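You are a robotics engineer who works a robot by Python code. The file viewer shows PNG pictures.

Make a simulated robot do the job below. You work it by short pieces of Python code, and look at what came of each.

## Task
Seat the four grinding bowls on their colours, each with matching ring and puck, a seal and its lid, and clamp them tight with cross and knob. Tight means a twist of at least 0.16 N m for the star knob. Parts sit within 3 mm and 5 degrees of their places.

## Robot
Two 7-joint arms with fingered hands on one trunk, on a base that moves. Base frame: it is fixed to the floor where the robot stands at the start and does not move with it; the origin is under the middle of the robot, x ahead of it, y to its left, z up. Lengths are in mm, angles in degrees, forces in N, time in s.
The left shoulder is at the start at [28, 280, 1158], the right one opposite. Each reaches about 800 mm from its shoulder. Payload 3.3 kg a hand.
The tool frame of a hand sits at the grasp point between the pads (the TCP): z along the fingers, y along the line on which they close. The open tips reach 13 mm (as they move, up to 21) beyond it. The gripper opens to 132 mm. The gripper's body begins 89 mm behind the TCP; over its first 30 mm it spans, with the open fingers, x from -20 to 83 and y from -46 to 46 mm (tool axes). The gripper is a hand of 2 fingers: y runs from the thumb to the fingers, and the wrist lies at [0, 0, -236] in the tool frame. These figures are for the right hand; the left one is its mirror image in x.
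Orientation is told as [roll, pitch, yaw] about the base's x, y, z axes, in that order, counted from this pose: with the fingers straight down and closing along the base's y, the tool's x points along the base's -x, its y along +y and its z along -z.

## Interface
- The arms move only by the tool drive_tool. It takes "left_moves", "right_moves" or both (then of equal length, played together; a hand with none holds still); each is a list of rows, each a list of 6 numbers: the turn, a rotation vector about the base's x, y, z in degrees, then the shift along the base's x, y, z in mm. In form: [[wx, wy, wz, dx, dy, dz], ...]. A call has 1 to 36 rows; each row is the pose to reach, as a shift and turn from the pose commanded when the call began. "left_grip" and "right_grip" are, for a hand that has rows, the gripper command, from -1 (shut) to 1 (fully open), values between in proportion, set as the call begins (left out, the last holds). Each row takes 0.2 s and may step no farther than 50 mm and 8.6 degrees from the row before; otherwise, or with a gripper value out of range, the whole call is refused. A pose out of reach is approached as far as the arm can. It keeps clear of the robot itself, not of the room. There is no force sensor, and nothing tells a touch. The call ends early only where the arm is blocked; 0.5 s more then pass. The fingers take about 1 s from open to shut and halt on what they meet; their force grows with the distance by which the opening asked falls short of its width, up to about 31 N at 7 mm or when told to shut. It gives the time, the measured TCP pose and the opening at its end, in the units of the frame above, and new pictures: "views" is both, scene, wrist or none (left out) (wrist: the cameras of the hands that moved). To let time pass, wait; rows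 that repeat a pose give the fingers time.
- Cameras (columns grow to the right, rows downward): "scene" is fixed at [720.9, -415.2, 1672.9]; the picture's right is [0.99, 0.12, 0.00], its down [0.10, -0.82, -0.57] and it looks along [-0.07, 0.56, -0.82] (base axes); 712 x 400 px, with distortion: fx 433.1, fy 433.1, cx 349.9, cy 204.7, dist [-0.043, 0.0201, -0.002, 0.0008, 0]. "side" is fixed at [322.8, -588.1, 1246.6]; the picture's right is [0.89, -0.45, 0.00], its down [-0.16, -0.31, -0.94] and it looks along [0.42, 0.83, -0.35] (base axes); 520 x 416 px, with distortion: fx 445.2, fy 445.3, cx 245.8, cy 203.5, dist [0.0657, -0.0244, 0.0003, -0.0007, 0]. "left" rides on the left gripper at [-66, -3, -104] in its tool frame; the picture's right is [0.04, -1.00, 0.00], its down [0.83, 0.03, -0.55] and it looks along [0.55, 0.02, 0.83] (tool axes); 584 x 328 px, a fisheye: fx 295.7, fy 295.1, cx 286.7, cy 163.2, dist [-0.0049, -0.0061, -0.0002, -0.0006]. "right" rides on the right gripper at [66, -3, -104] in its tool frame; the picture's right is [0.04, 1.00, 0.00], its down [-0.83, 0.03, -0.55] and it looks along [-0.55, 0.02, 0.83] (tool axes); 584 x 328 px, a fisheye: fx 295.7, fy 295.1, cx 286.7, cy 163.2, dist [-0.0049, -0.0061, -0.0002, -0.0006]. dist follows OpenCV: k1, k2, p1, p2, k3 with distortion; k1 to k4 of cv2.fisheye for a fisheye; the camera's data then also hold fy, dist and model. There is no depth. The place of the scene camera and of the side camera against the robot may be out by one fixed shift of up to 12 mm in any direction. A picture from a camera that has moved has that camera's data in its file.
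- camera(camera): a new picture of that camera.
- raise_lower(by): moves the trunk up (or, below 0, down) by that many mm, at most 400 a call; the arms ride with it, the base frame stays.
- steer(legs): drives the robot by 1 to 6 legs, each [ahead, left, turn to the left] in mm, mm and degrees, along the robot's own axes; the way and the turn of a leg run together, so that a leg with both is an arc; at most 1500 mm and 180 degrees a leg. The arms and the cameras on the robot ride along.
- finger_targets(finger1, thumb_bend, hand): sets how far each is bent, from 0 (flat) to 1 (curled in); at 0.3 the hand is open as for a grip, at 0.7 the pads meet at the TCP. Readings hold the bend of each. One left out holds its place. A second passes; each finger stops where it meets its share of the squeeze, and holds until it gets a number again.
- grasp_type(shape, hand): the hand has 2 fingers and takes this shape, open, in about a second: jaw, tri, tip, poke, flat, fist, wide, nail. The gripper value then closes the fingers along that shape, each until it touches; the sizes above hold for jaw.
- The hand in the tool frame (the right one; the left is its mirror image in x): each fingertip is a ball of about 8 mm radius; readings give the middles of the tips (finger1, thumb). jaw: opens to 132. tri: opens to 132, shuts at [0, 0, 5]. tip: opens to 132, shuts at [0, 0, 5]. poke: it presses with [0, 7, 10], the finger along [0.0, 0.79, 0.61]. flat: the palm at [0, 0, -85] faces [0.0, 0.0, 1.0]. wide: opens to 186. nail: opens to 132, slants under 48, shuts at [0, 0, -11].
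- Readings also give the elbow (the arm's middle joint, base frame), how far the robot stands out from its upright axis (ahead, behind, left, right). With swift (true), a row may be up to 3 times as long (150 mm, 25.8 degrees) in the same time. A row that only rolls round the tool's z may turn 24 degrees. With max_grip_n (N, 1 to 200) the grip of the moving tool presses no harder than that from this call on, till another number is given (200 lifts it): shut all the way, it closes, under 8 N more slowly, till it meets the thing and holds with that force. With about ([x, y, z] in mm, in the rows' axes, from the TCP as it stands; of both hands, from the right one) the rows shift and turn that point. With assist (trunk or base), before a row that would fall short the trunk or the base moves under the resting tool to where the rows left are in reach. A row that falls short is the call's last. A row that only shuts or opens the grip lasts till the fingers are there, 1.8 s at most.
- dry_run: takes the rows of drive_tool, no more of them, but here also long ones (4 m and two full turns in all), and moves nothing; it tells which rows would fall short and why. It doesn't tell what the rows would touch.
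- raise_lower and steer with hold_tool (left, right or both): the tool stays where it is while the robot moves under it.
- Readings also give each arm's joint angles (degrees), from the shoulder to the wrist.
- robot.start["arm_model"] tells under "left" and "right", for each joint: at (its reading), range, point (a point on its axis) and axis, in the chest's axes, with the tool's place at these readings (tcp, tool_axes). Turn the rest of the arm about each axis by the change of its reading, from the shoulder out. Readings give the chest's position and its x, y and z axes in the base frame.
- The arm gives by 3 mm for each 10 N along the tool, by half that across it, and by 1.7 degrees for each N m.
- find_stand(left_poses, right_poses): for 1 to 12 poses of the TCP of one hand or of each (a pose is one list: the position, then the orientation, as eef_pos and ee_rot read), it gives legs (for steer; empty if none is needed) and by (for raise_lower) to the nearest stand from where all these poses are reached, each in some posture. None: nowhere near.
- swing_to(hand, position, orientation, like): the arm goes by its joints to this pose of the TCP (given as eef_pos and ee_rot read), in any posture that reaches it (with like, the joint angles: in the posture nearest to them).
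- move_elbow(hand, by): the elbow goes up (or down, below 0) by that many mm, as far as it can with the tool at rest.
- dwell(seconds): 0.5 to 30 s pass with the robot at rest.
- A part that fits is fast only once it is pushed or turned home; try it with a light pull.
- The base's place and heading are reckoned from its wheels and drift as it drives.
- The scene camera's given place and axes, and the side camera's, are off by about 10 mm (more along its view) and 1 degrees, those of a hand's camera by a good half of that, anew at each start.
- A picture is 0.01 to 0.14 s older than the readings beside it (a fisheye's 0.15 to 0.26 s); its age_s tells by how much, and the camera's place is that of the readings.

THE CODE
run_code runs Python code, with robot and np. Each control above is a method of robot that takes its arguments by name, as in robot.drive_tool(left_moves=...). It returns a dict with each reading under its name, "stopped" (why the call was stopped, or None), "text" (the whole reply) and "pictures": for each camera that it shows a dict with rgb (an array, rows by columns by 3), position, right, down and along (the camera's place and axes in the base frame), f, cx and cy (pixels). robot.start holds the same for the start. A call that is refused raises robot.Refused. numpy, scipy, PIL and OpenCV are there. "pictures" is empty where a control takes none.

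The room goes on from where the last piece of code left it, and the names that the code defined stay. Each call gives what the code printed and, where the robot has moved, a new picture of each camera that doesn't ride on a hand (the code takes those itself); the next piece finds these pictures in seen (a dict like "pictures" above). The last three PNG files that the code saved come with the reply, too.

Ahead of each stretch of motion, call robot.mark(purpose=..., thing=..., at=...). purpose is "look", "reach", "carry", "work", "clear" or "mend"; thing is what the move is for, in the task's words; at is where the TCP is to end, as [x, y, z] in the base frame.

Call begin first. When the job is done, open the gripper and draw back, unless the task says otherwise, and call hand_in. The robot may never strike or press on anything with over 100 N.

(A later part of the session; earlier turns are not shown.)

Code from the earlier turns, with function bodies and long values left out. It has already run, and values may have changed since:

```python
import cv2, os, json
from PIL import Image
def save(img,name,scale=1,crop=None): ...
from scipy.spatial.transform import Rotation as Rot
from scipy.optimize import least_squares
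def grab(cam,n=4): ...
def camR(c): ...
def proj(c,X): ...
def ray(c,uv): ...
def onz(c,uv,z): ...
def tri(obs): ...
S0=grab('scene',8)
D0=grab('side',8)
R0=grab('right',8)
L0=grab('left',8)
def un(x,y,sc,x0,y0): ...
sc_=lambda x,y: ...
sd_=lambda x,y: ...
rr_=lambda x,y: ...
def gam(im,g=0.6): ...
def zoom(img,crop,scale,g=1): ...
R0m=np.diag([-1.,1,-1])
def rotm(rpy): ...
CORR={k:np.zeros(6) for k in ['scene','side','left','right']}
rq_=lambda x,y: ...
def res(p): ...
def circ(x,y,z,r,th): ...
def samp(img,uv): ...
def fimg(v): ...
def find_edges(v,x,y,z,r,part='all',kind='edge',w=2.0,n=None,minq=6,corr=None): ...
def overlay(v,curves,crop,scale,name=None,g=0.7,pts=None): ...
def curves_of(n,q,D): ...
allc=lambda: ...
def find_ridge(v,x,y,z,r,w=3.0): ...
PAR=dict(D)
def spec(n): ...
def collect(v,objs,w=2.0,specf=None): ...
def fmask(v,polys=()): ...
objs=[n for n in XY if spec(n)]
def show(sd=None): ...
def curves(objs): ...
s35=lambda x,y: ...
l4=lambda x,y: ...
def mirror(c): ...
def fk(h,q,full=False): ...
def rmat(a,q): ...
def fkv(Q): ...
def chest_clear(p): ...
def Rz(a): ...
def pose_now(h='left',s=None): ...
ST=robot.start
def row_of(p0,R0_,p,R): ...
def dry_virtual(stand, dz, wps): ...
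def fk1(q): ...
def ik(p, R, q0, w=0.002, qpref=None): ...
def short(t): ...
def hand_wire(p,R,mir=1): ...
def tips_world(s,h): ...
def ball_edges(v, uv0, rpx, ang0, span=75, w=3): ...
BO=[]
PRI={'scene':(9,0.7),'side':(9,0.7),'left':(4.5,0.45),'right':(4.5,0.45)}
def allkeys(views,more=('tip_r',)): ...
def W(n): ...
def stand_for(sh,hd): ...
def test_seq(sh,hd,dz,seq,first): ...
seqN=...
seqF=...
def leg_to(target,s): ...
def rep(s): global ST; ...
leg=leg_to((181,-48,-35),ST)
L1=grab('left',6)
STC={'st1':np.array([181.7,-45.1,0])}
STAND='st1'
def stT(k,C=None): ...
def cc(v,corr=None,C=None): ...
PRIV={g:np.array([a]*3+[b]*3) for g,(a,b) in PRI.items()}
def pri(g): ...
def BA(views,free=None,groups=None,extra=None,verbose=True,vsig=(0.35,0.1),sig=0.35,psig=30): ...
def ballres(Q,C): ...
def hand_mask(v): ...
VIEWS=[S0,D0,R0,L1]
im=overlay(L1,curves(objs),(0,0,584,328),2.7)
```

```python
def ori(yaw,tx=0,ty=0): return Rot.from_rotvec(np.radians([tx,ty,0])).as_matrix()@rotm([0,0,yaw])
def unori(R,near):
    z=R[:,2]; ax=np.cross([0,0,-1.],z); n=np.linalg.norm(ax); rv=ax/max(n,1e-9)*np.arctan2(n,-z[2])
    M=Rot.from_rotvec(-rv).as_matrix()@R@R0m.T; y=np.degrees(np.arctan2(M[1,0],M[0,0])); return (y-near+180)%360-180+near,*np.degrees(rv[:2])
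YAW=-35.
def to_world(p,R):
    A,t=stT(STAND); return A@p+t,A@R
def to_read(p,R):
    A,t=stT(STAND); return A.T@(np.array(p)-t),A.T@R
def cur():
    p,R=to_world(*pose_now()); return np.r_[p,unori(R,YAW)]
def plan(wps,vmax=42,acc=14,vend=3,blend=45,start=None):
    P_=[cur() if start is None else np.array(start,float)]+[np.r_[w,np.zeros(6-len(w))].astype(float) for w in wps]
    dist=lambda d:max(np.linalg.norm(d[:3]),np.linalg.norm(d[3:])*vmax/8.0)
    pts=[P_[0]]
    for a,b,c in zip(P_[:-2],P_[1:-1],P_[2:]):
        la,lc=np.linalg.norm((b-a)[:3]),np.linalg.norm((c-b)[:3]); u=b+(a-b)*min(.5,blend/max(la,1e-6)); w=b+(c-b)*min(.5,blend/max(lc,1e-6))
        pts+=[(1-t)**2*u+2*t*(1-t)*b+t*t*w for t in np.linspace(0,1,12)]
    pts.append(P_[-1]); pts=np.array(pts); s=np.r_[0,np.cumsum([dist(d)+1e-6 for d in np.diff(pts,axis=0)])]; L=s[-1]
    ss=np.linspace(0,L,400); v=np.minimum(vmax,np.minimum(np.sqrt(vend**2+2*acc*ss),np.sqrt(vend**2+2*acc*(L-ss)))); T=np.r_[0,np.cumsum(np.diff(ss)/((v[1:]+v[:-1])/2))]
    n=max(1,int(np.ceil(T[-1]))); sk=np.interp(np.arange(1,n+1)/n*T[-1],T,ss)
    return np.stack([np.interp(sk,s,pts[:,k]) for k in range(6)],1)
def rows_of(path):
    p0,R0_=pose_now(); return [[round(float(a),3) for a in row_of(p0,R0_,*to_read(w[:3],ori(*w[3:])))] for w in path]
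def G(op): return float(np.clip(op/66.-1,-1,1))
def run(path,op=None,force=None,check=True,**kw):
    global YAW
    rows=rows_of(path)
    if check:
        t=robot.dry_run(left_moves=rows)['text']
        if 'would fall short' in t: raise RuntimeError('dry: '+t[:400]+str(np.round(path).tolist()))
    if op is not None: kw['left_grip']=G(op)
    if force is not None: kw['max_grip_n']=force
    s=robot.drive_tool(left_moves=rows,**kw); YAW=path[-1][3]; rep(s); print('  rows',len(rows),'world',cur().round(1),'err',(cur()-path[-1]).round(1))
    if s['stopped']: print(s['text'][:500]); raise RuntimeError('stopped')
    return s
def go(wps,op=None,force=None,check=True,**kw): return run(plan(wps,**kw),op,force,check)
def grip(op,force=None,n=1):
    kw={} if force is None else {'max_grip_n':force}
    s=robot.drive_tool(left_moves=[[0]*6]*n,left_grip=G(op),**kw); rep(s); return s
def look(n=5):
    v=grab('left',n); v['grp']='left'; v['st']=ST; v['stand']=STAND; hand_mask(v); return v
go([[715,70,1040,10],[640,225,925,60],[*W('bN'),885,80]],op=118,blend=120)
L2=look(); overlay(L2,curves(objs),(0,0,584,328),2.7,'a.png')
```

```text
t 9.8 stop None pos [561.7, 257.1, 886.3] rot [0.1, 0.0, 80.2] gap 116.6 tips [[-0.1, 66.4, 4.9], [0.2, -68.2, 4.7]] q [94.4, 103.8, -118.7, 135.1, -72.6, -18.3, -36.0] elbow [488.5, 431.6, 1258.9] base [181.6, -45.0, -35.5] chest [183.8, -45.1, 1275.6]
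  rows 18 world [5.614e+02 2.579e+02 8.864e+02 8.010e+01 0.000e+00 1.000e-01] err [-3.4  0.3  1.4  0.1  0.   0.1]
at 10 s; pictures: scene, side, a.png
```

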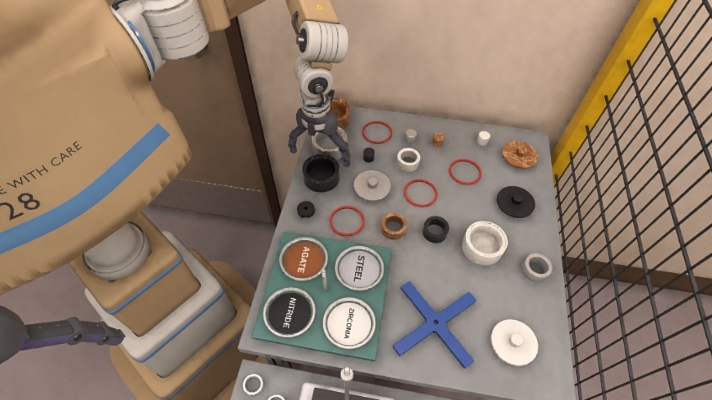

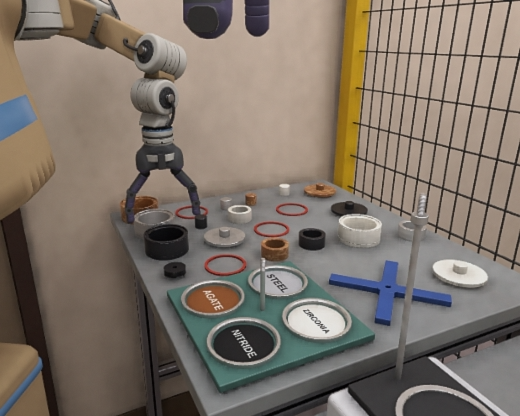

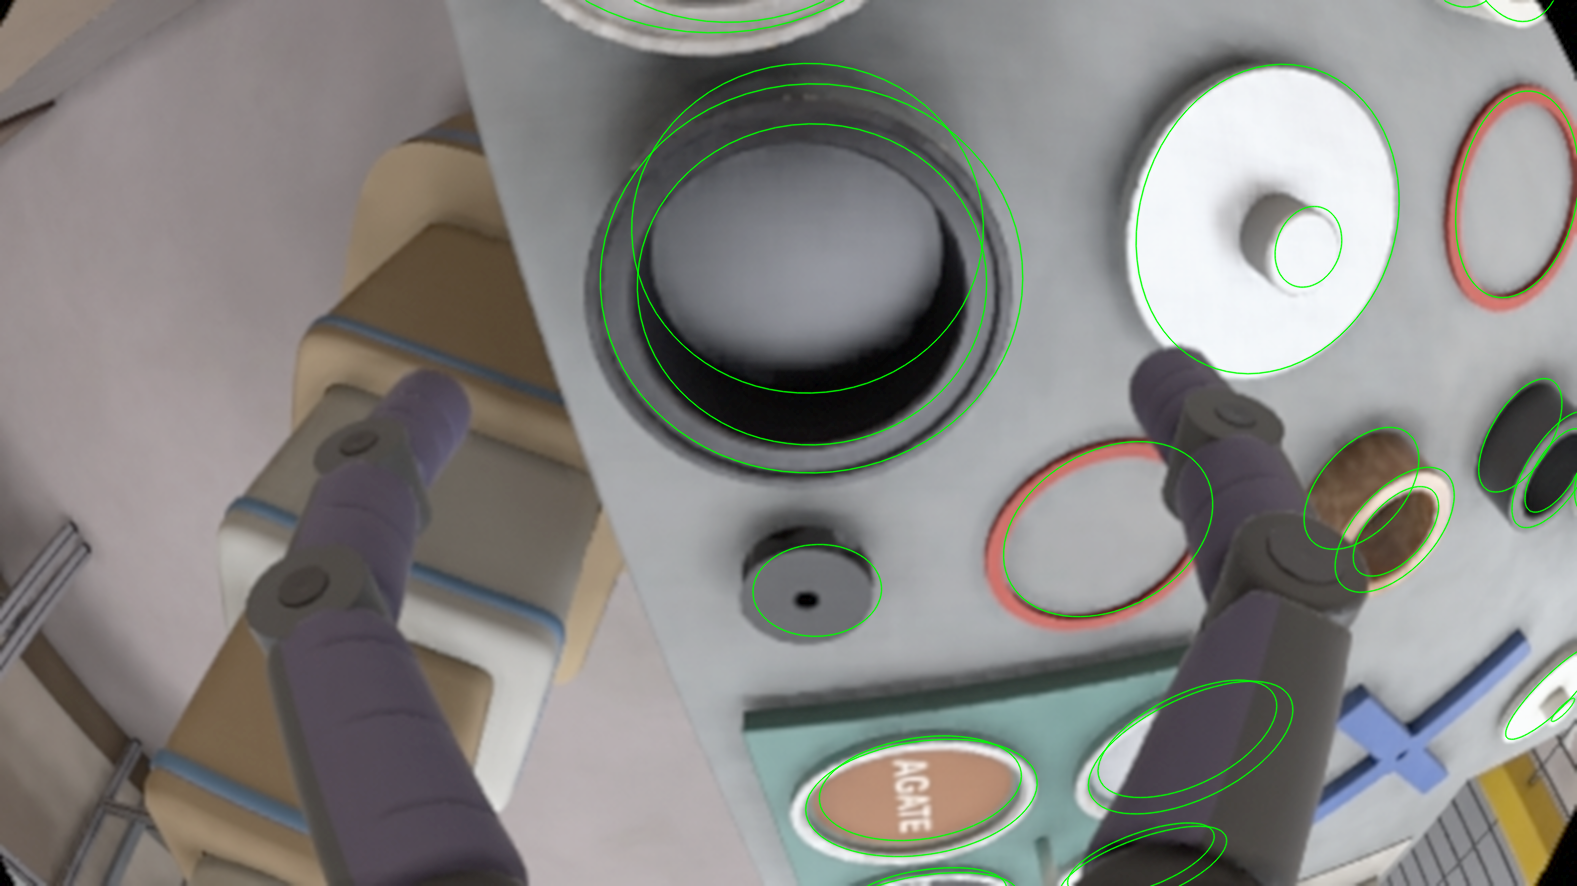

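```python
np.set_printoptions(suppress=True,linewidth=200)
p,R=pose_now(); print((R.T@(L2['position']-p)).round(2),Rot.from_matrix(camR(L2)@R).as_rotvec(degrees=True).round(2), L2['age_s'])
d=robot.dry_run(left_moves=[[0]*6]); print(d['text'])
print(open('now.json').read()[:1500])
def fixed(n=5):
    a=grab('scene',n); a['grp']='scene'; b=grab('side',n); b['grp']='side'
    for k in('position','right','down','along'): a[k]=S0[k]; b[k]=D0[k]
    return a,b
S2,D2=fixed(); print(seen['scene']['position'],seen['side']['position'])
tw=[to_world(t,np.eye(3))[0] for t in tips_world(ST,'left')]
a=overlay(S2,[],(275,90,375,200),8,pts=proj(cc(S2),tw)); b=overlay(D2,[],(110,130,220,240),8,pts=proj(cc(D2),tw))
Image.fromarray(np.hstack([a,b])).save('a.png')
print(proj(cc(L2),tw))
```

```text
[ -66.58   -2.83 -103.81] [ 26.52 -25.5   84.82] 0.221
every row is in reach
left fingertips at the last pose, as now bent (base frame): [[496.0, 269.0, 881.0], [629.0, 246.0, 881.0]]
{"scene": "pics/535_scene", "side": "pics/535_side"}
[ 720.9 -415.2 1672.9] [ 322.8 -588.1 1246.6]
[[159.11811675 152.34796973]
 [435.62410121 145.11108677]]
at 10 s; pictures: scene, side, a.png
```

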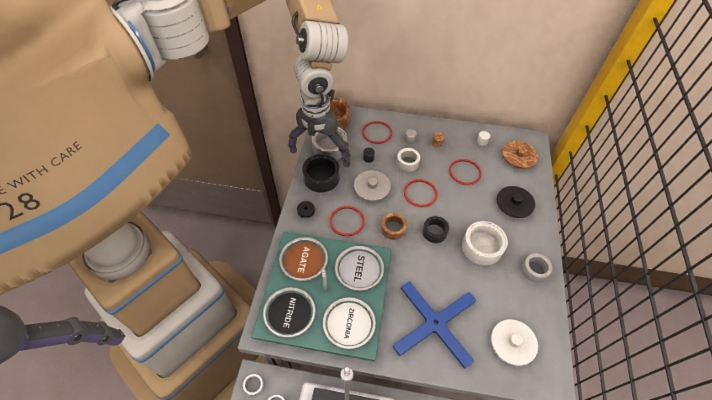

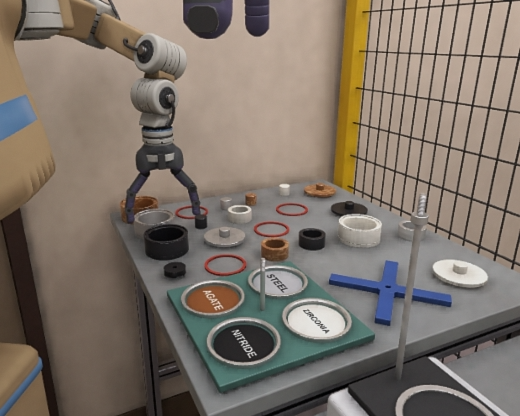

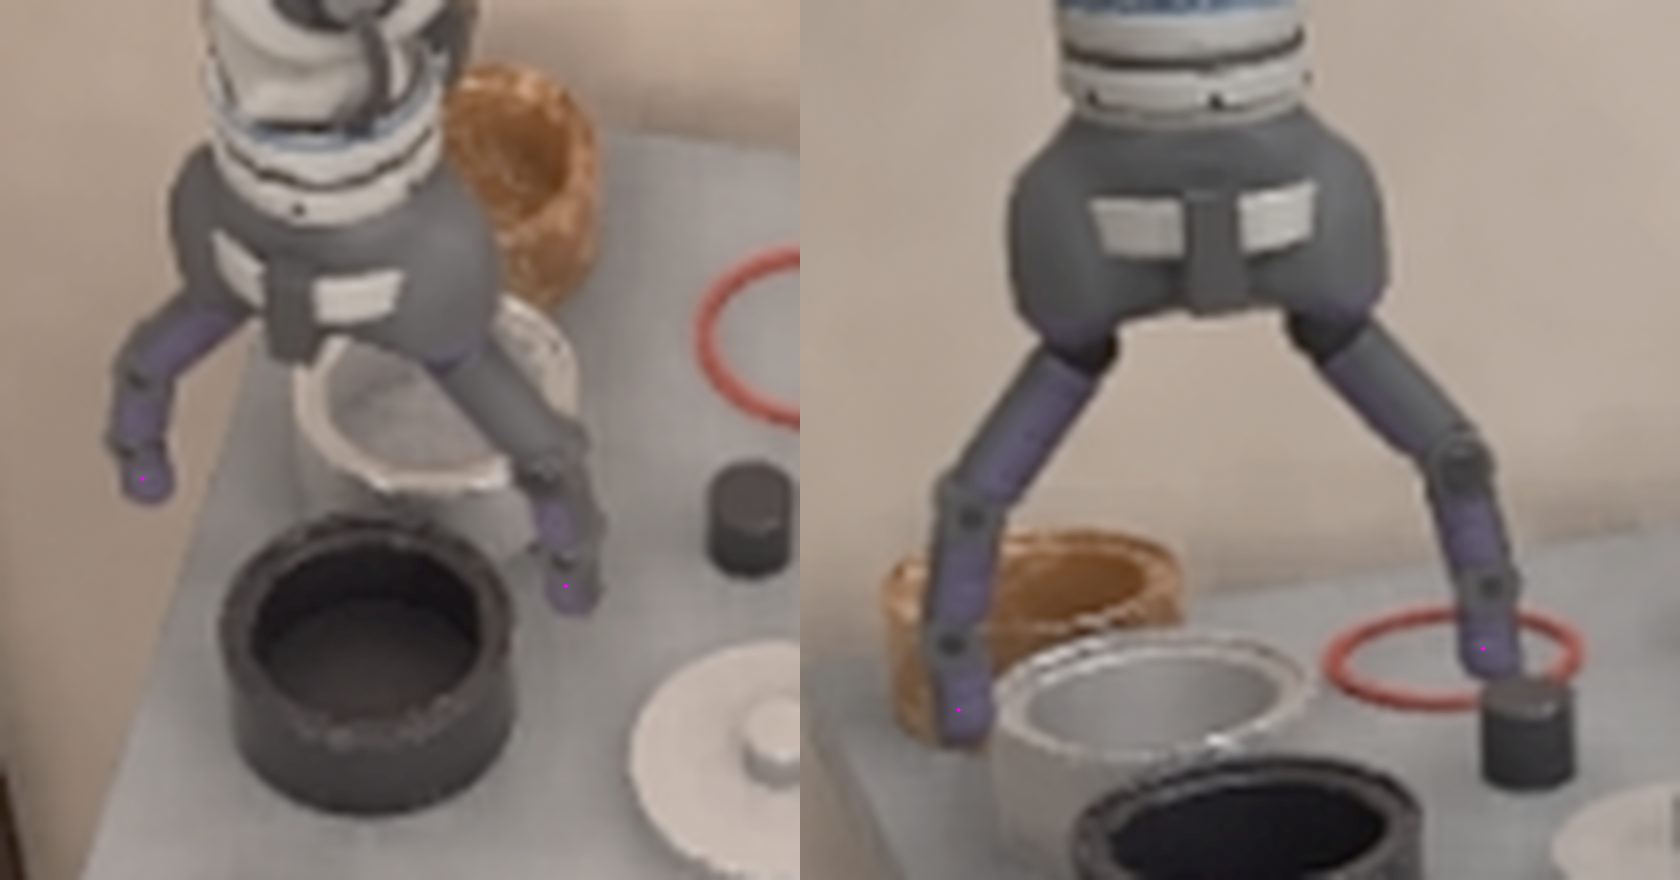

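```python
def hand_mask(v):
    s=v['st']; p,R=pose_now('left',s); c=cc(dict(v,stand=None)); m=np.zeros(v['rgb'].shape[:2],np.uint8)
    for t,sg in zip(s['left_fingertips'],(1,-1)):
        t=np.array(t); a_=abs(t[1])
        chain=[(t,9.5),(np.array([0,sg*(a_+1),t[2]-16]),12),(np.array([0,sg*(a_*0.72+14),t[2]-45]),14),(np.array([0,sg*32,-92]),14)]
        for (a,ra),(b,rb) in zip(chain[:-1],chain[1:]):
            for u in np.linspace(0,1,10):
                X=p+R@(a+(b-a)*u); uv=proj(c,X)[0]; cv2.circle(m,(int(uv[0]),int(uv[1])),int(1.05*v['f']*(ra+(rb-ra)*u)/np.linalg.norm(X-c['position'])),1,-1)
    v['mask']=m>0
hand_mask(L2)
def localize(v,objs_,ws=(8,5,3,2),vs=(3,0.25),specf=None,verbose=True):
    for w in ws:
        collect(v,objs_,w=w,specf=specf); BA([v],free=[],groups=[],vsig=vs,verbose=False,sig=max(.35,w/5))
    if verbose: print('loc e',v['e'].round(2),'world shift',(camR(v).T@v['e'][:3]).round(2))
o2=['lS','s1','s2','knob','dA','rA','rN']
localize(L2,o2)
VIEWS.append(L2)
for it in range(2):
    collect(L2,o2); sd=BA(VIEWS,extra=ballres,verbose=it==1)
show()
im=overlay(L2,curves(objs),(0,0,584,328),2.7); im[cv2.resize(L2['mask'].astype(np.uint8),im.shape[1::-1])>0]//=2; Image.fromarray(im).save('a.png')
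def rectify(v,x,y,z,half,res=0.1,g=0.6):
    n=int(2*half/res); u=(np.arange(n)-n/2+.5)*res; X,Y=np.meshgrid(x+u,y-u); uv=proj(cc(v),np.stack([X.ravel(),Y.ravel(),np.full(X.size,z)],1)).reshape(n,n,2).astype(np.float32)
    return gam(cv2.remap(v['rgb'],uv[...,0],uv[...,1],cv2.INTER_CUBIC),g)
def rings_on(im,rs,res=0.1,c=(0,0),arc=True):
    im=im.copy(); n=im.shape[0]
    for r in rs:
        for a in range(0,360,30): cv2.ellipse(im,(int(n/2+c[0]/res),int(n/2-c[1]/res)),(int(r/res),int(r/res)),0,a-3,a+3,(0,255,0),1,cv2.LINE_AA)
    return im
Image.fromarray(rings_on(rectify(L2,*W('bN'),839.7,56),[35,38,41,44,46])).save('b.png')
```

```text
loc e [ 3.26 -3.14  1.07  0.15 -0.03 -0.06] world shift [ 3.62  1.29 -2.63]
med err [0.11, 0.18, 0.14, 0.13, 0.04, 0.12]
left [-2.85  3.08 -4.91  0.01  0.38  0.57] [0.58 0.6  0.64 0.11 0.11 0.11]
right [ 3.05  1.3   9.   -0.1  -0.1   0.13] [0.67 0.56 0.72 0.13 0.14 0.12]
scene [ 6.97 -2.99  9.08  0.1   0.35  0.87] [2.34 1.9  1.47 0.12 0.15 0.1 ]
side [-0.17 12.01  8.69  0.21 -0.24 -0.45] [1.24 0.85 1.35 0.06 0.1  0.07]
st1 [ 0.59  2.52 -0.48 -0.02  0.02 -0.27] [0.84 1.51 0.62 0.08 0.07 0.16]
view e [[0.09, 0.19, -0.06, 0.08, -0.03, 0.04], [0.03, 0.02, -0.03, -0.0, -0.03, -0.03], [0.15, -0.18, 0.21, -0.08, -0.0, 0.04]]
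{'zt': 800.3, 'bowl_z': 839.7, 'bowl_R': 45.6, 'bowl_r': 37.8, 'ring_z': 826.1, 'ring_R': 28.7, 'ring_r': 20.6, 'puck_z': 824.7, 'puck_R': 14.6, 'lid_z': 811.3, 'lid_R': 45.7, 'lk_z': 826.6, 'lk_R': 11.1, 'seal_z': 802.3, 'seal_R': 38.6, 'knob_z': 816.3, 'knob_R': 20.7, 'plate_z': 819.5, 'disc_R': 44.0, 'seat_R': 50.0, 'seat_z': 820.2, 'disc_z': 814.5, 'tip_r': 8.4}
{'bA': (561.4, 466.8), 'bS': (567.5, 360.7), 'bN': (564.1, 257.0), 'bZ': (962.6, 110.6), 'rZ': (777.7, 337.1), 'rA': (756.6, 130.3), 'rN': (853.3, 135.1), 'rS': (1076.6, 66.4), 'pS': (778.8, 420.6), 'pA': (851.7, 418.3), 'pZ': (973.6, 442.1), 'pN': (674.8, 338.9), 'lS': (694.3, 244.6), 'lA': (1068.4, 400.2), 'lN': (1045.4, 244.5), 'lZ': (1017.9, -104.5), 's1': (646.1, 137.4), 's2': (815.2, 243.7), 's3': (925.6, 327.7), 's4': (687.1, 434.3), 'knob': (545.7, 149.1), 'cross': (852.4, -91.6), 'post': (619.6, -54.7), 'c1': (491.7, -173.7), 'c2': (501.0, 73.5), 'c3': (738.8, -182.6), 'c4': (749.0, 62.9), 'dA': (567.8, 15.4), 'dS': (691.6, 10.5), 'dN': (562.8, -108.5), 'dZ': (686.6, -113.2)}
at 10 s; pictures: a.png, b.png
```

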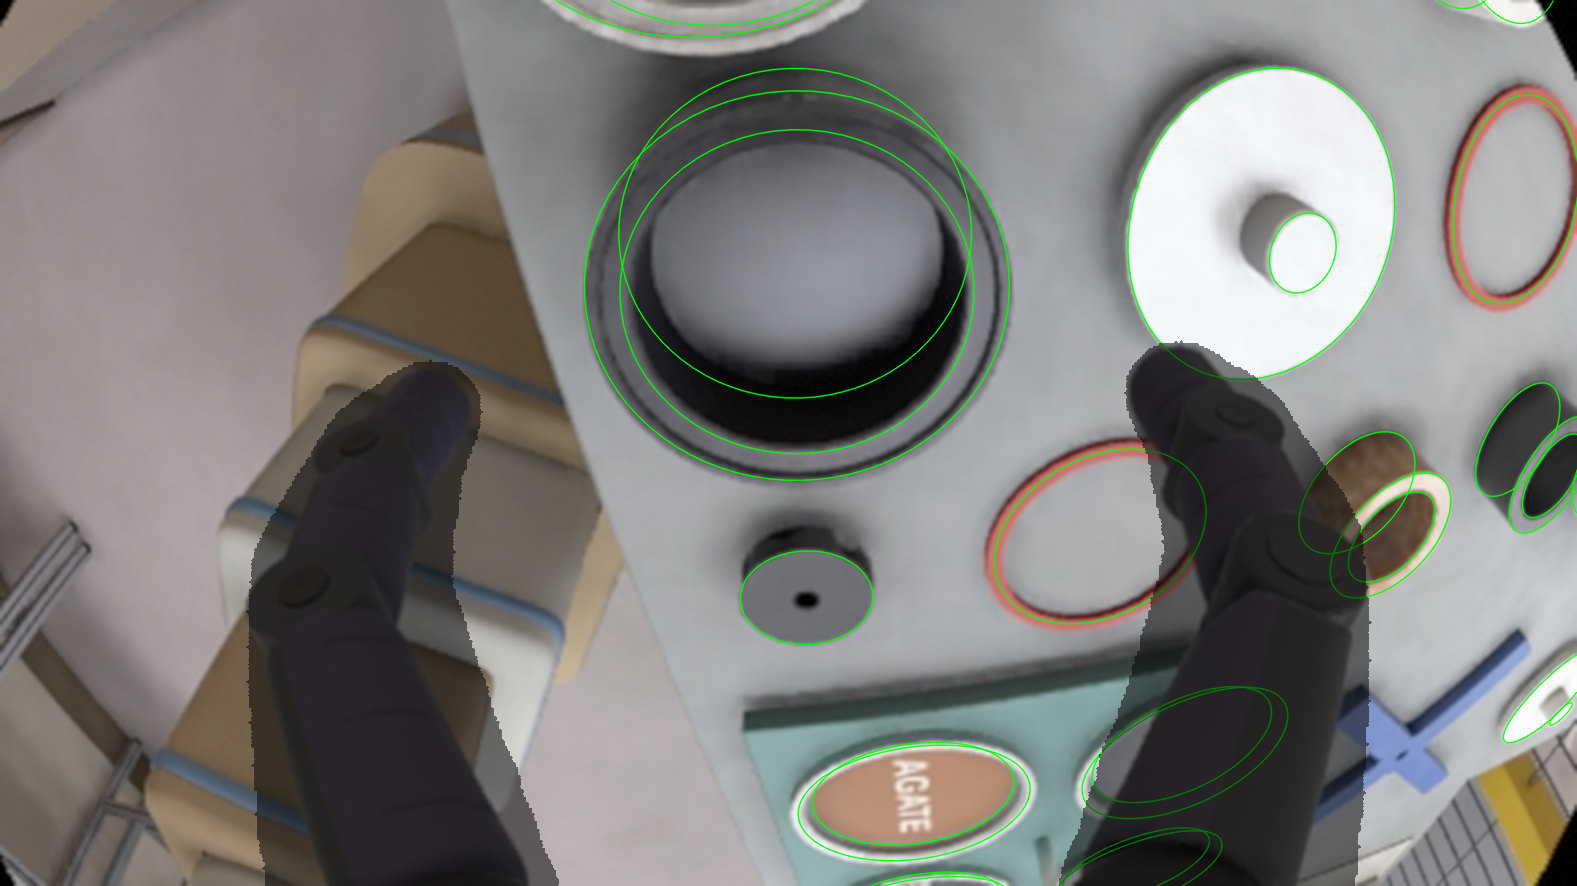

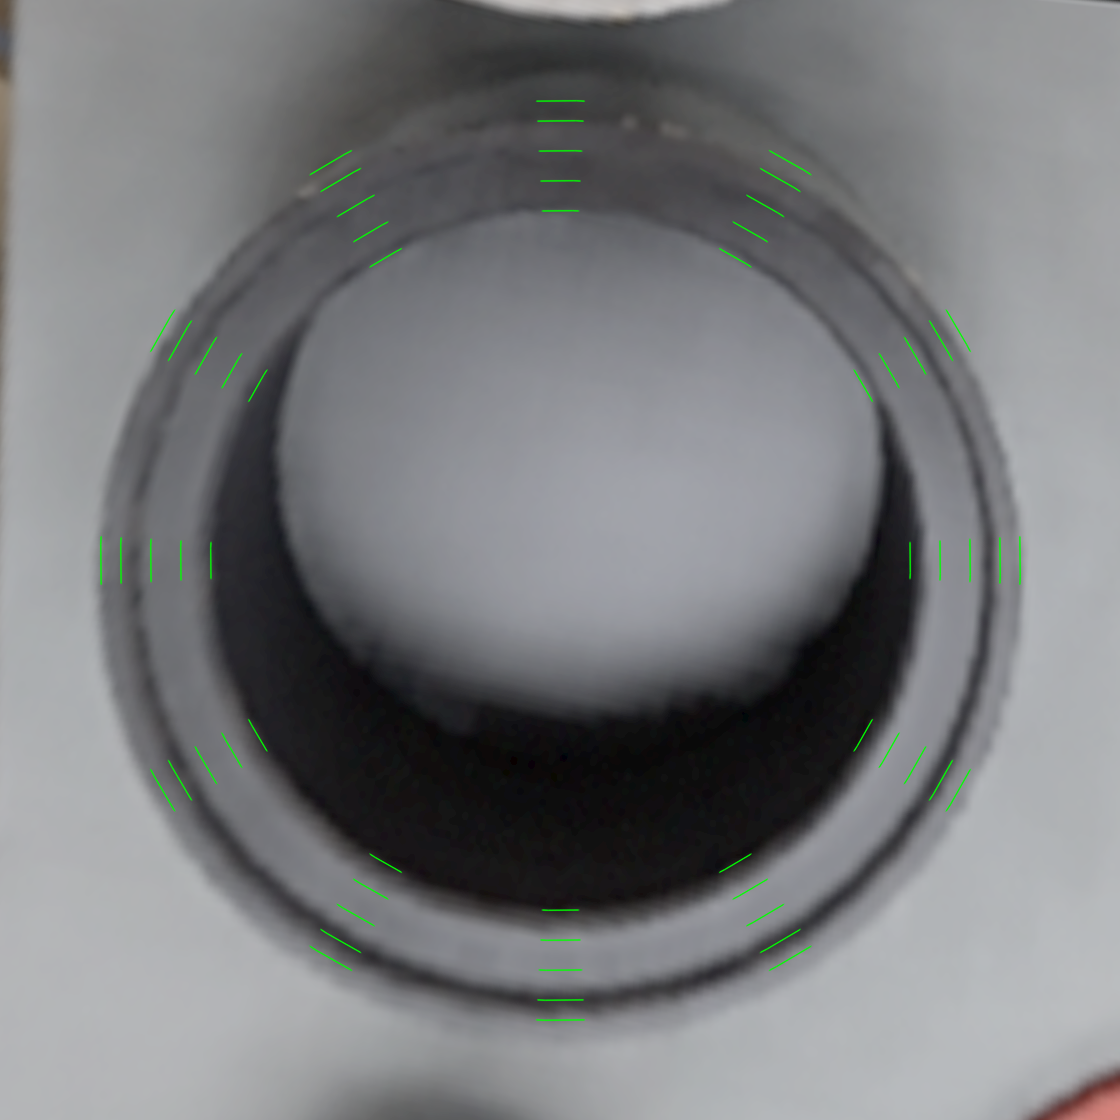

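```python
PAR.update(lip_z=842.,bowl_z=840.,bowl_r=35.5)
_spec0=spec
def spec(n):
    if n[0]=='b': return [('lip_z','bowl_R','far','edge'),('bowl_z','bowl_r','all','edge'),('zt','bowl_R','near','edge')]
    return _spec0(n)
for v in VIEWS: v['objs']=objs
L0['objs']=['dA','dN']; L2['objs']=o2+['bN']
for it in range(2):
    for v in VIEWS: collect(v,v['objs'])
    sd=BA(VIEWS,extra=ballres,verbose=it==1)
show(); print(cur())
go([[*W('bN'),866,80],[*W('bN'),829.5,80]],vmax=25)
grip(0,force=200)
L3=look(); overlay(L3,curves(objs),(0,0,584,328),2.7,'a.png')
```

```text
med err [0.11, 0.18, 0.14, 0.14, 0.07, 0.15]
left [-3.07  2.86 -4.92  0.09  0.33  0.53] [0.57 0.58 0.63 0.1  0.11 0.11]
right [ 3.04  1.3   9.07 -0.09 -0.1   0.1 ] [0.67 0.56 0.71 0.13 0.14 0.12]
scene [ 6.69 -2.48  9.67  0.07  0.35  0.85] [2.24 1.84 1.41 0.11 0.14 0.1 ]
side [-0.57 12.12  9.4   0.19 -0.26 -0.48] [1.21 0.84 1.29 0.06 0.1  0.07]
st1 [ 0.45  2.13 -0.62 -0.01  0.01 -0.29] [0.82 1.45 0.61 0.08 0.07 0.16]
view e [[0.08, 0.16, -0.08, 0.09, 0.0, 0.06], [0.04, 0.01, -0.04, -0.01, -0.04, -0.02], [0.12, -0.2, 0.24, -0.08, -0.01, 0.01]]
{'zt': 801.1, 'bowl_z': 838.1, 'bowl_R': 45.1, 'bowl_r': 35.6, 'ring_z': 826.7, 'ring_R': 28.7, 'ring_r': 20.6, 'puck_z': 825.5, 'puck_R': 14.6, 'lid_z': 811.9, 'lid_R': 45.6, 'lk_z': 827.2, 'lk_R': 11.1, 'seal_z': 802.9, 'seal_R': 38.6, 'knob_z': 816.9, 'knob_R': 20.7, 'plate_z': 819.5, 'disc_R': 43.8, 'seat_R': 50.0, 'seat_z': 820.7, 'disc_z': 815.3, 'tip_r': 8.4, 'lip_z': 842.5}
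{'bA': (561.3, 464.6), 'bS': (568.0, 358.1), 'bN': (564.1, 255.5), 'bZ': (961.3, 109.2), 'rZ': (777.3, 336.6), 'rA': (756.1, 129.9), 'rN': (852.7, 134.7), 'rS': (1075.6, 65.9), 'pS': (778.4, 419.8), 'pA': (851.2, 417.5), 'pZ': (972.9, 441.0), 'pN': (674.6, 338.2), 'lS': (693.9, 244.1), 'lA': (1067.6, 399.5), 'lN': (1044.7, 243.8), 'lZ': (1016.9, -104.8), 's1': (645.9, 137.2), 's2': (814.7, 243.1), 's3': (925.0, 327.1), 's4': (687.0, 433.7), 'knob': (545.6, 149.0), 'cross': (852.4, -91.6), 'post': (619.6, -54.7), 'c1': (491.7, -173.7), 'c2': (501.0, 73.5), 'c3': (738.8, -182.6), 'c4': (749.0, 62.9), 'dA': (567.5, 15.2), 'dS': (691.2, 10.2), 'dN': (562.6, -108.5), 'dZ': (686.1, -113.3)}
[563.67116475 257.3189057  885.57833086  79.91245647   0.01054276   0.10855297]
t 11.1 stop None pos [562.4, 255.0, 831.3] rot [0.2, -0.1, 80.2] gap 116.6 tips [[-0.1, 66.4, 4.9], [0.2, -68.2, 4.7]] q [87.9, 95.6, -131.1, 126.3, -52.4, -24.1, -42.4] elbow [520.5, 411.9, 1256.7] base [181.5, -45.0, -35.5] chest [184.0, -45.1, 1275.6]
  rows 4 world [564.4 255.2 830.6  79.9   0.1   0.2] err [ 0.2 -0.2  1.1 -0.1  0.1  0.2]
t 13.2 stop None pos [562.7, 255.0, 831.3] rot [0.1, 0.0, 80.2] gap 79.5 tips [[0.1, 48.5, 4.0], [-0.4, -52.9, 5.6]] q [87.9, 95.8, -131.1, 126.3, -52.3, -24.1, -42.6] elbow [518.1, 412.8, 1254.4] base [181.5, -45.0, -35.5] chest [183.8, -45.1, 1275.5]
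at 13 s; pictures: scene, side, a.png
```

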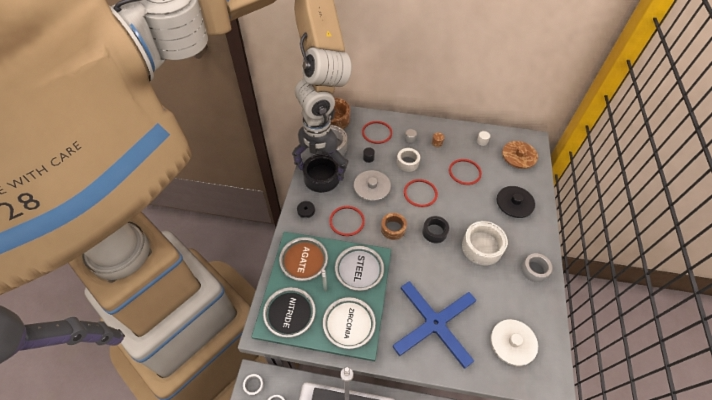

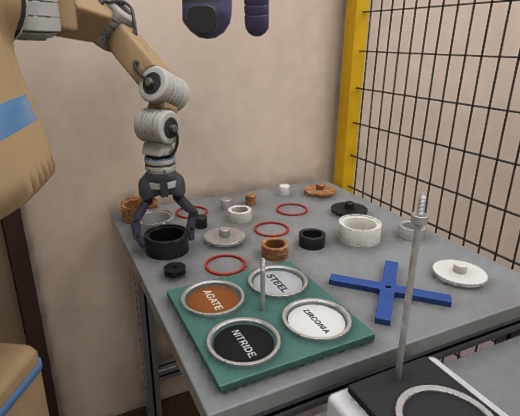

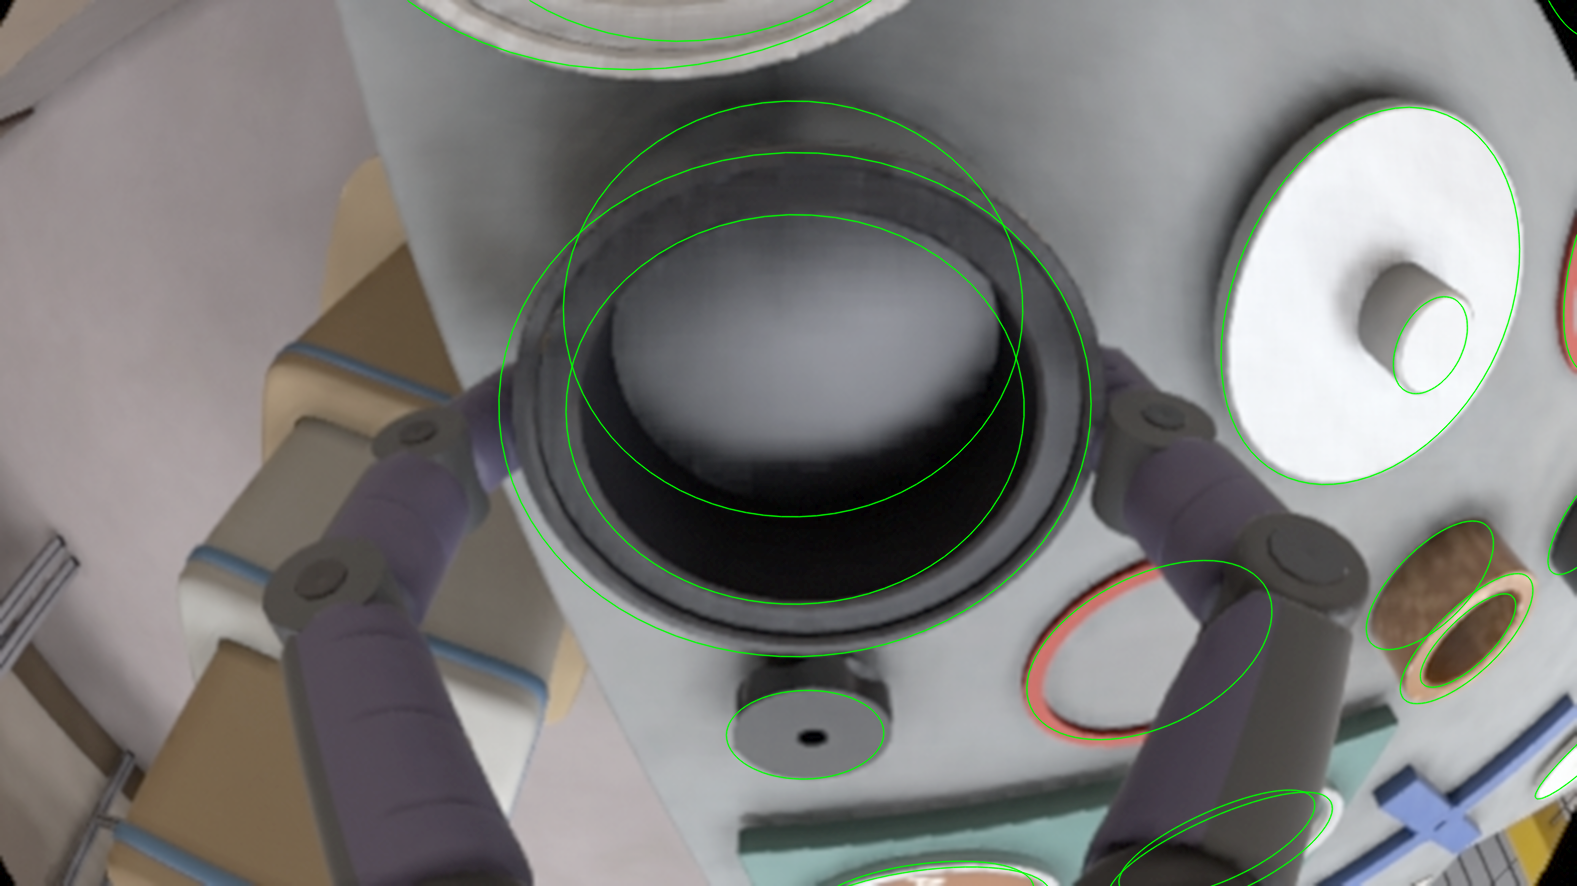

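```python
_cc1=cc
def cc(v,corr=None,C=None):
    return v['cam'] if 'cam' in v else _cc1(v,corr,C)
def cam_in(c,x):
    A=Rot.from_rotvec(np.radians([x[3],x[4],0])).as_matrix(); d=dict(c); d['position']=A.T@(c['position']-x[:3]); d['R']=c['R']@A; return d
def fit_obj(vs,circles,x0,sig0=(5,5,5,3,3),ws=(8,4,2,2),verbose=True,minq=6):
    # circles: (dz,r,part,kind) in the object's frame; x=(x,y,z,tx,ty)
    vs=vs if isinstance(vs,list) else [vs]; x0=np.r_[x0,np.zeros(5-len(x0))].astype(float); x=x0.copy(); cams=[cc(v) for v in vs]
    for w in ws:
        ob=[]
        for v,c in zip(vs,cams):
            fimg(v); v2=dict(v,cam=cam_in(c,x)); pxmm=v['f']/np.linalg.norm(c['position']-x[:3]); ww=max(1.5,min(w,w*pxmm/2))
            for dz,r,part,kind in circles:
                th,uv,nn=find_ridge(v2,0,0,dz,r,w=max(3,6*pxmm)) if kind=='ridge' else find_edges(v2,0,0,dz,r,part,kind,w=ww+(3.5*pxmm if kind=='red' else 0),minq=minq)
                if len(th): ob.append((c,circ(0,0,dz,r,th),uv,nn))
        sg=max(.35,w/5)
        def f(y,raw=False):
            e=np.concatenate([((proj(cam_in(c,y),X)-uv)*nn).sum(1) for c,X,uv,nn in ob])
            if raw: return e
            e=e/sg; return np.r_[0.35*np.sign(e)*np.sqrt(np.log1p(e*e)),(y-x0)/np.array(sig0)]
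        o=least_squares(f,x); x=o.x
    if verbose: print('obj',x.round(2),'sd',np.sqrt(np.diag(np.linalg.inv(o.jac.T@o.jac))).round(2),'n',[len(a[1]) for a in ob],'med',np.median(np.abs(f(x,True))).round(2))
    return x
def obj_curves(circles,x):
    A=Rot.from_rotvec(np.radians([x[3],x[4],0])).as_matrix(); th=np.linspace(0,2*np.pi,73); return [circ(0,0,c[0],c[1],th)@A.T+x[:3] for c in circles]
def to_cam(v,X): c=cc(v); return c['R']@(np.array(X)-c['position'])
def from_cam(v,p): c=cc(v); return c['R'].T@p+c['position']
localize(L3,['lS','s1','knob','rA'],ws=(6,4,2,2))
BOWL=[(42,45.1,'far','edge'),(38,35.6,'all','edge')]
xb=fit_obj(L3,BOWL,[566,255.5,800.5],sig0=(5,5,.5,.3,.3)); HELD=to_cam(L3,xb[:3])
xb2=fit_obj(L3,BOWL,xb,ws=(2,2))
overlay(L3,obj_curves(BOWL,xb),(150,20,450,260),4,'b.png')
robot.mark(purpose='carry',thing='nitride grinding bowl',at=[*W('dN'),845])
go([[566,255,872,80],[592,165,885,55],[548,-30,885,12],[*W('dN'),872,0]],blend=50)
L4=look(); overlay(L4,curves(['dA','dN','dS','dZ'])+obj_curves(BOWL,np.r_[from_cam(L4,HELD),0,0]),(0,0,584,328),2.7,'a.png')
```

```text
loc e [-1.89  0.13  0.4   0.   -0.05 -0.13] world shift [-1.92  0.08 -0.26]
obj [564.7  255.72 799.97   0.07  -0.03] sd [0.17 0.26 0.24 0.26 0.25] n [21, 53] med 0.17
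obj [564.62 255.38 799.65  -0.21  -0.01] sd [0.23 0.47 0.36 0.52 0.44] n [21, 61] med 0.15
t 16.5 stop None pos [563.0, -108.8, 871.5] rot [-0.3, 0.1, 0.4] gap 79.5 tips [[0.1, 48.5, 4.0], [0.3, -51.6, 4.0]] q [88.6, 19.3, -111.2, 101.8, -68.7, -6.4, -62.8] elbow [633.8, 66.2, 1254.0] base [181.5, -45.0, -35.5] chest [185.5, -50.8, 1274.3]
  rows 14 world [ 563.1 -108.6  870.8    0.1   -0.3    0.1] err [ 0.6 -0.1 -1.2  0.1 -0.3  0.1]
at 16 s; pictures: scene, side, b.png, a.png
```

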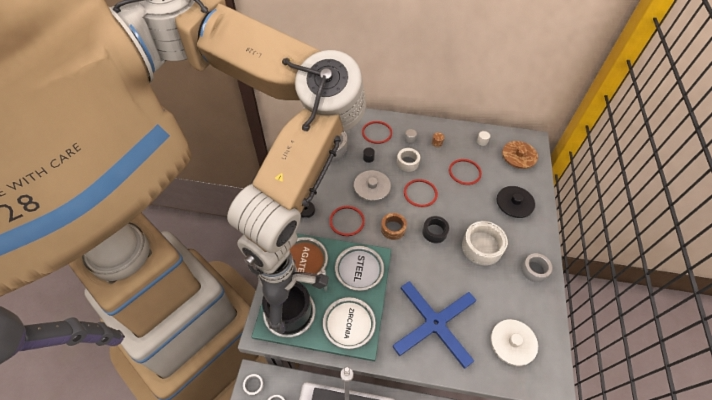

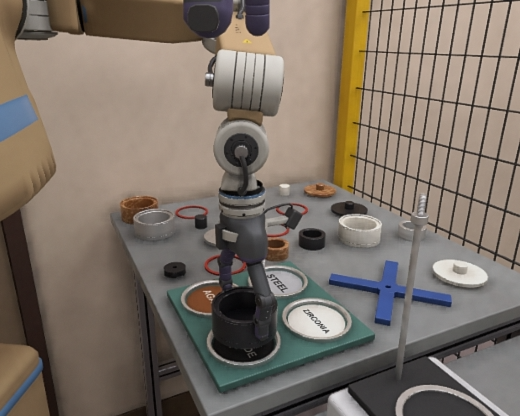

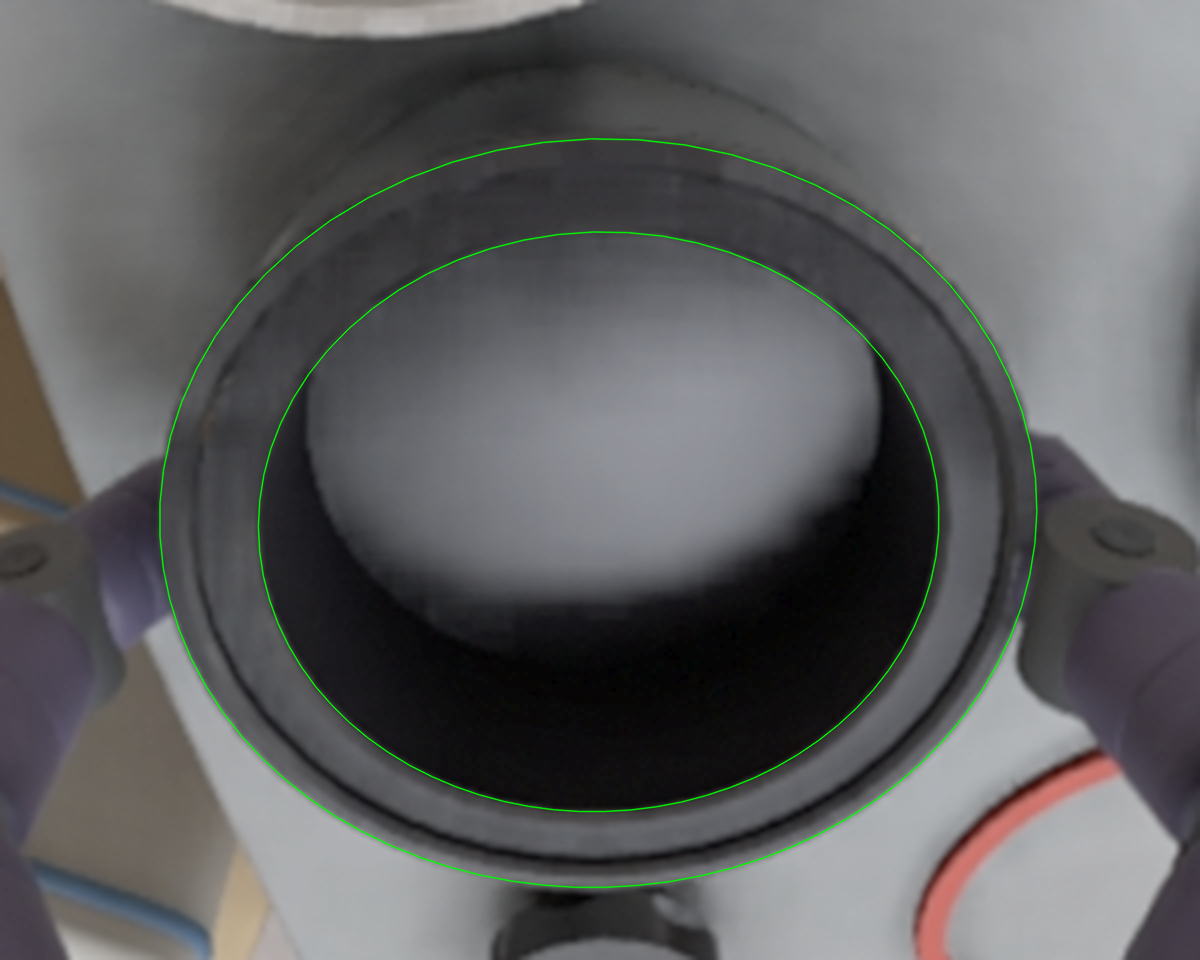

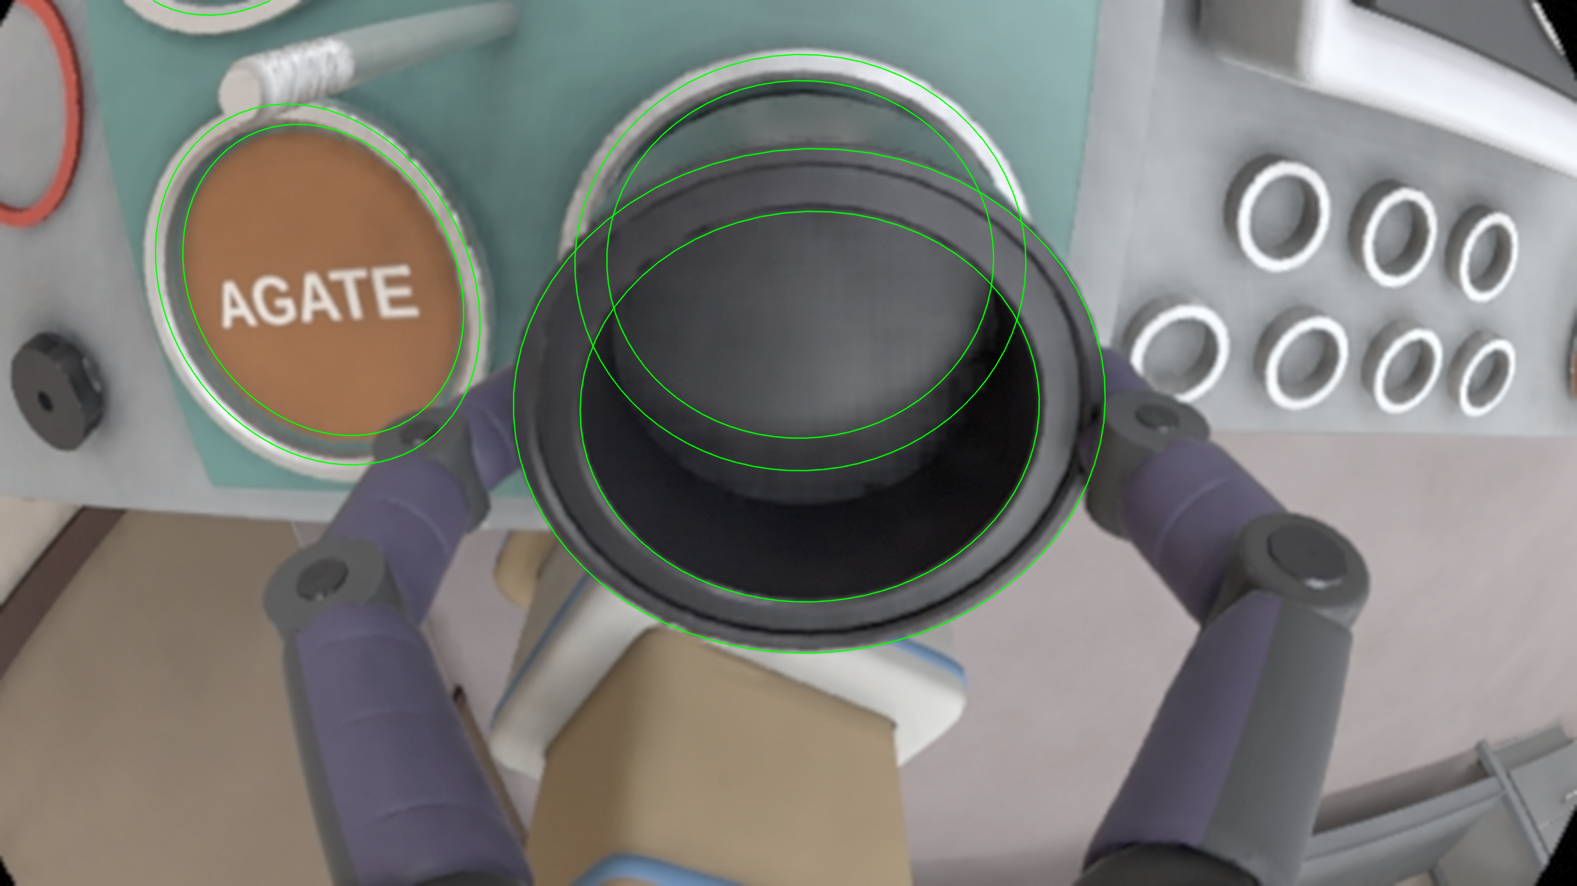

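```python
def add_mask(v,Xs,grow=3):
    m=np.zeros(v['mask'].shape,np.uint8); uv=proj(cc(v),np.vstack(Xs)); cv2.fillConvexPoly(m,cv2.convexHull(uv.round().astype(np.int32)),1)
    v['mask0']=v.get('mask0',v['mask']); v['mask']=v['mask']|(cv2.dilate(m,np.ones((2*grow+1,)*2,np.uint8))>0)
def bare(v): return dict(v,mask=v.get('mask0',v['mask']))
_spec1=spec
def spec(n):
    if n[0]=='d': return [('disc_z','disc_R','far','edge'),('seat_z','seat_R','all','ridge')]
    return _spec1(n)
add_mask(L4,obj_curves([(42,45.5),(0,45.5)],np.r_[from_cam(L4,HELD),0,0]))
localize(L4,['dA','dN','s1','knob'],ws=(5,3,2,2))
xb=fit_obj(bare(L4),BOWL,from_cam(L4,HELD),ws=(3,2,2)); print('held pred',from_cam(L4,HELD).round(2),'seat',W('dN').round(2),'cur',cur().round(1))
overlay(L4,curves(['dA','dN','s1','knob'])+obj_curves(BOWL,xb),(0,0,450,260),3.6,'a.png',pts=L4['_uv'])
S4,D4=fixed()
cv_=obj_curves(BOWL+[(0,45.1)],xb)+curves(['dN'])
Image.fromarray(np.hstack([overlay(S4,cv_,(250,265,330,345),10),overlay(D4,cv_,(200,285,290,375),8.889)[:800]])).save('b.png')
```

```text
loc e [ 0.59 -0.83  0.05 -0.14  0.05 -0.03] world shift [ 0.64 -0.61 -0.51]
obj [ 563.78 -109.11  841.89    0.45    0.38] sd [0.51 0.23 0.43 0.47 0.56] n [25, 58] med 0.18
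held pred [ 563.08 -109.13  841.74] seat [ 562.57 -108.49] cur [ 563.1 -108.6  870.8    0.1   -0.3    0.1]
at 16 s; pictures: a.png, b.png
```

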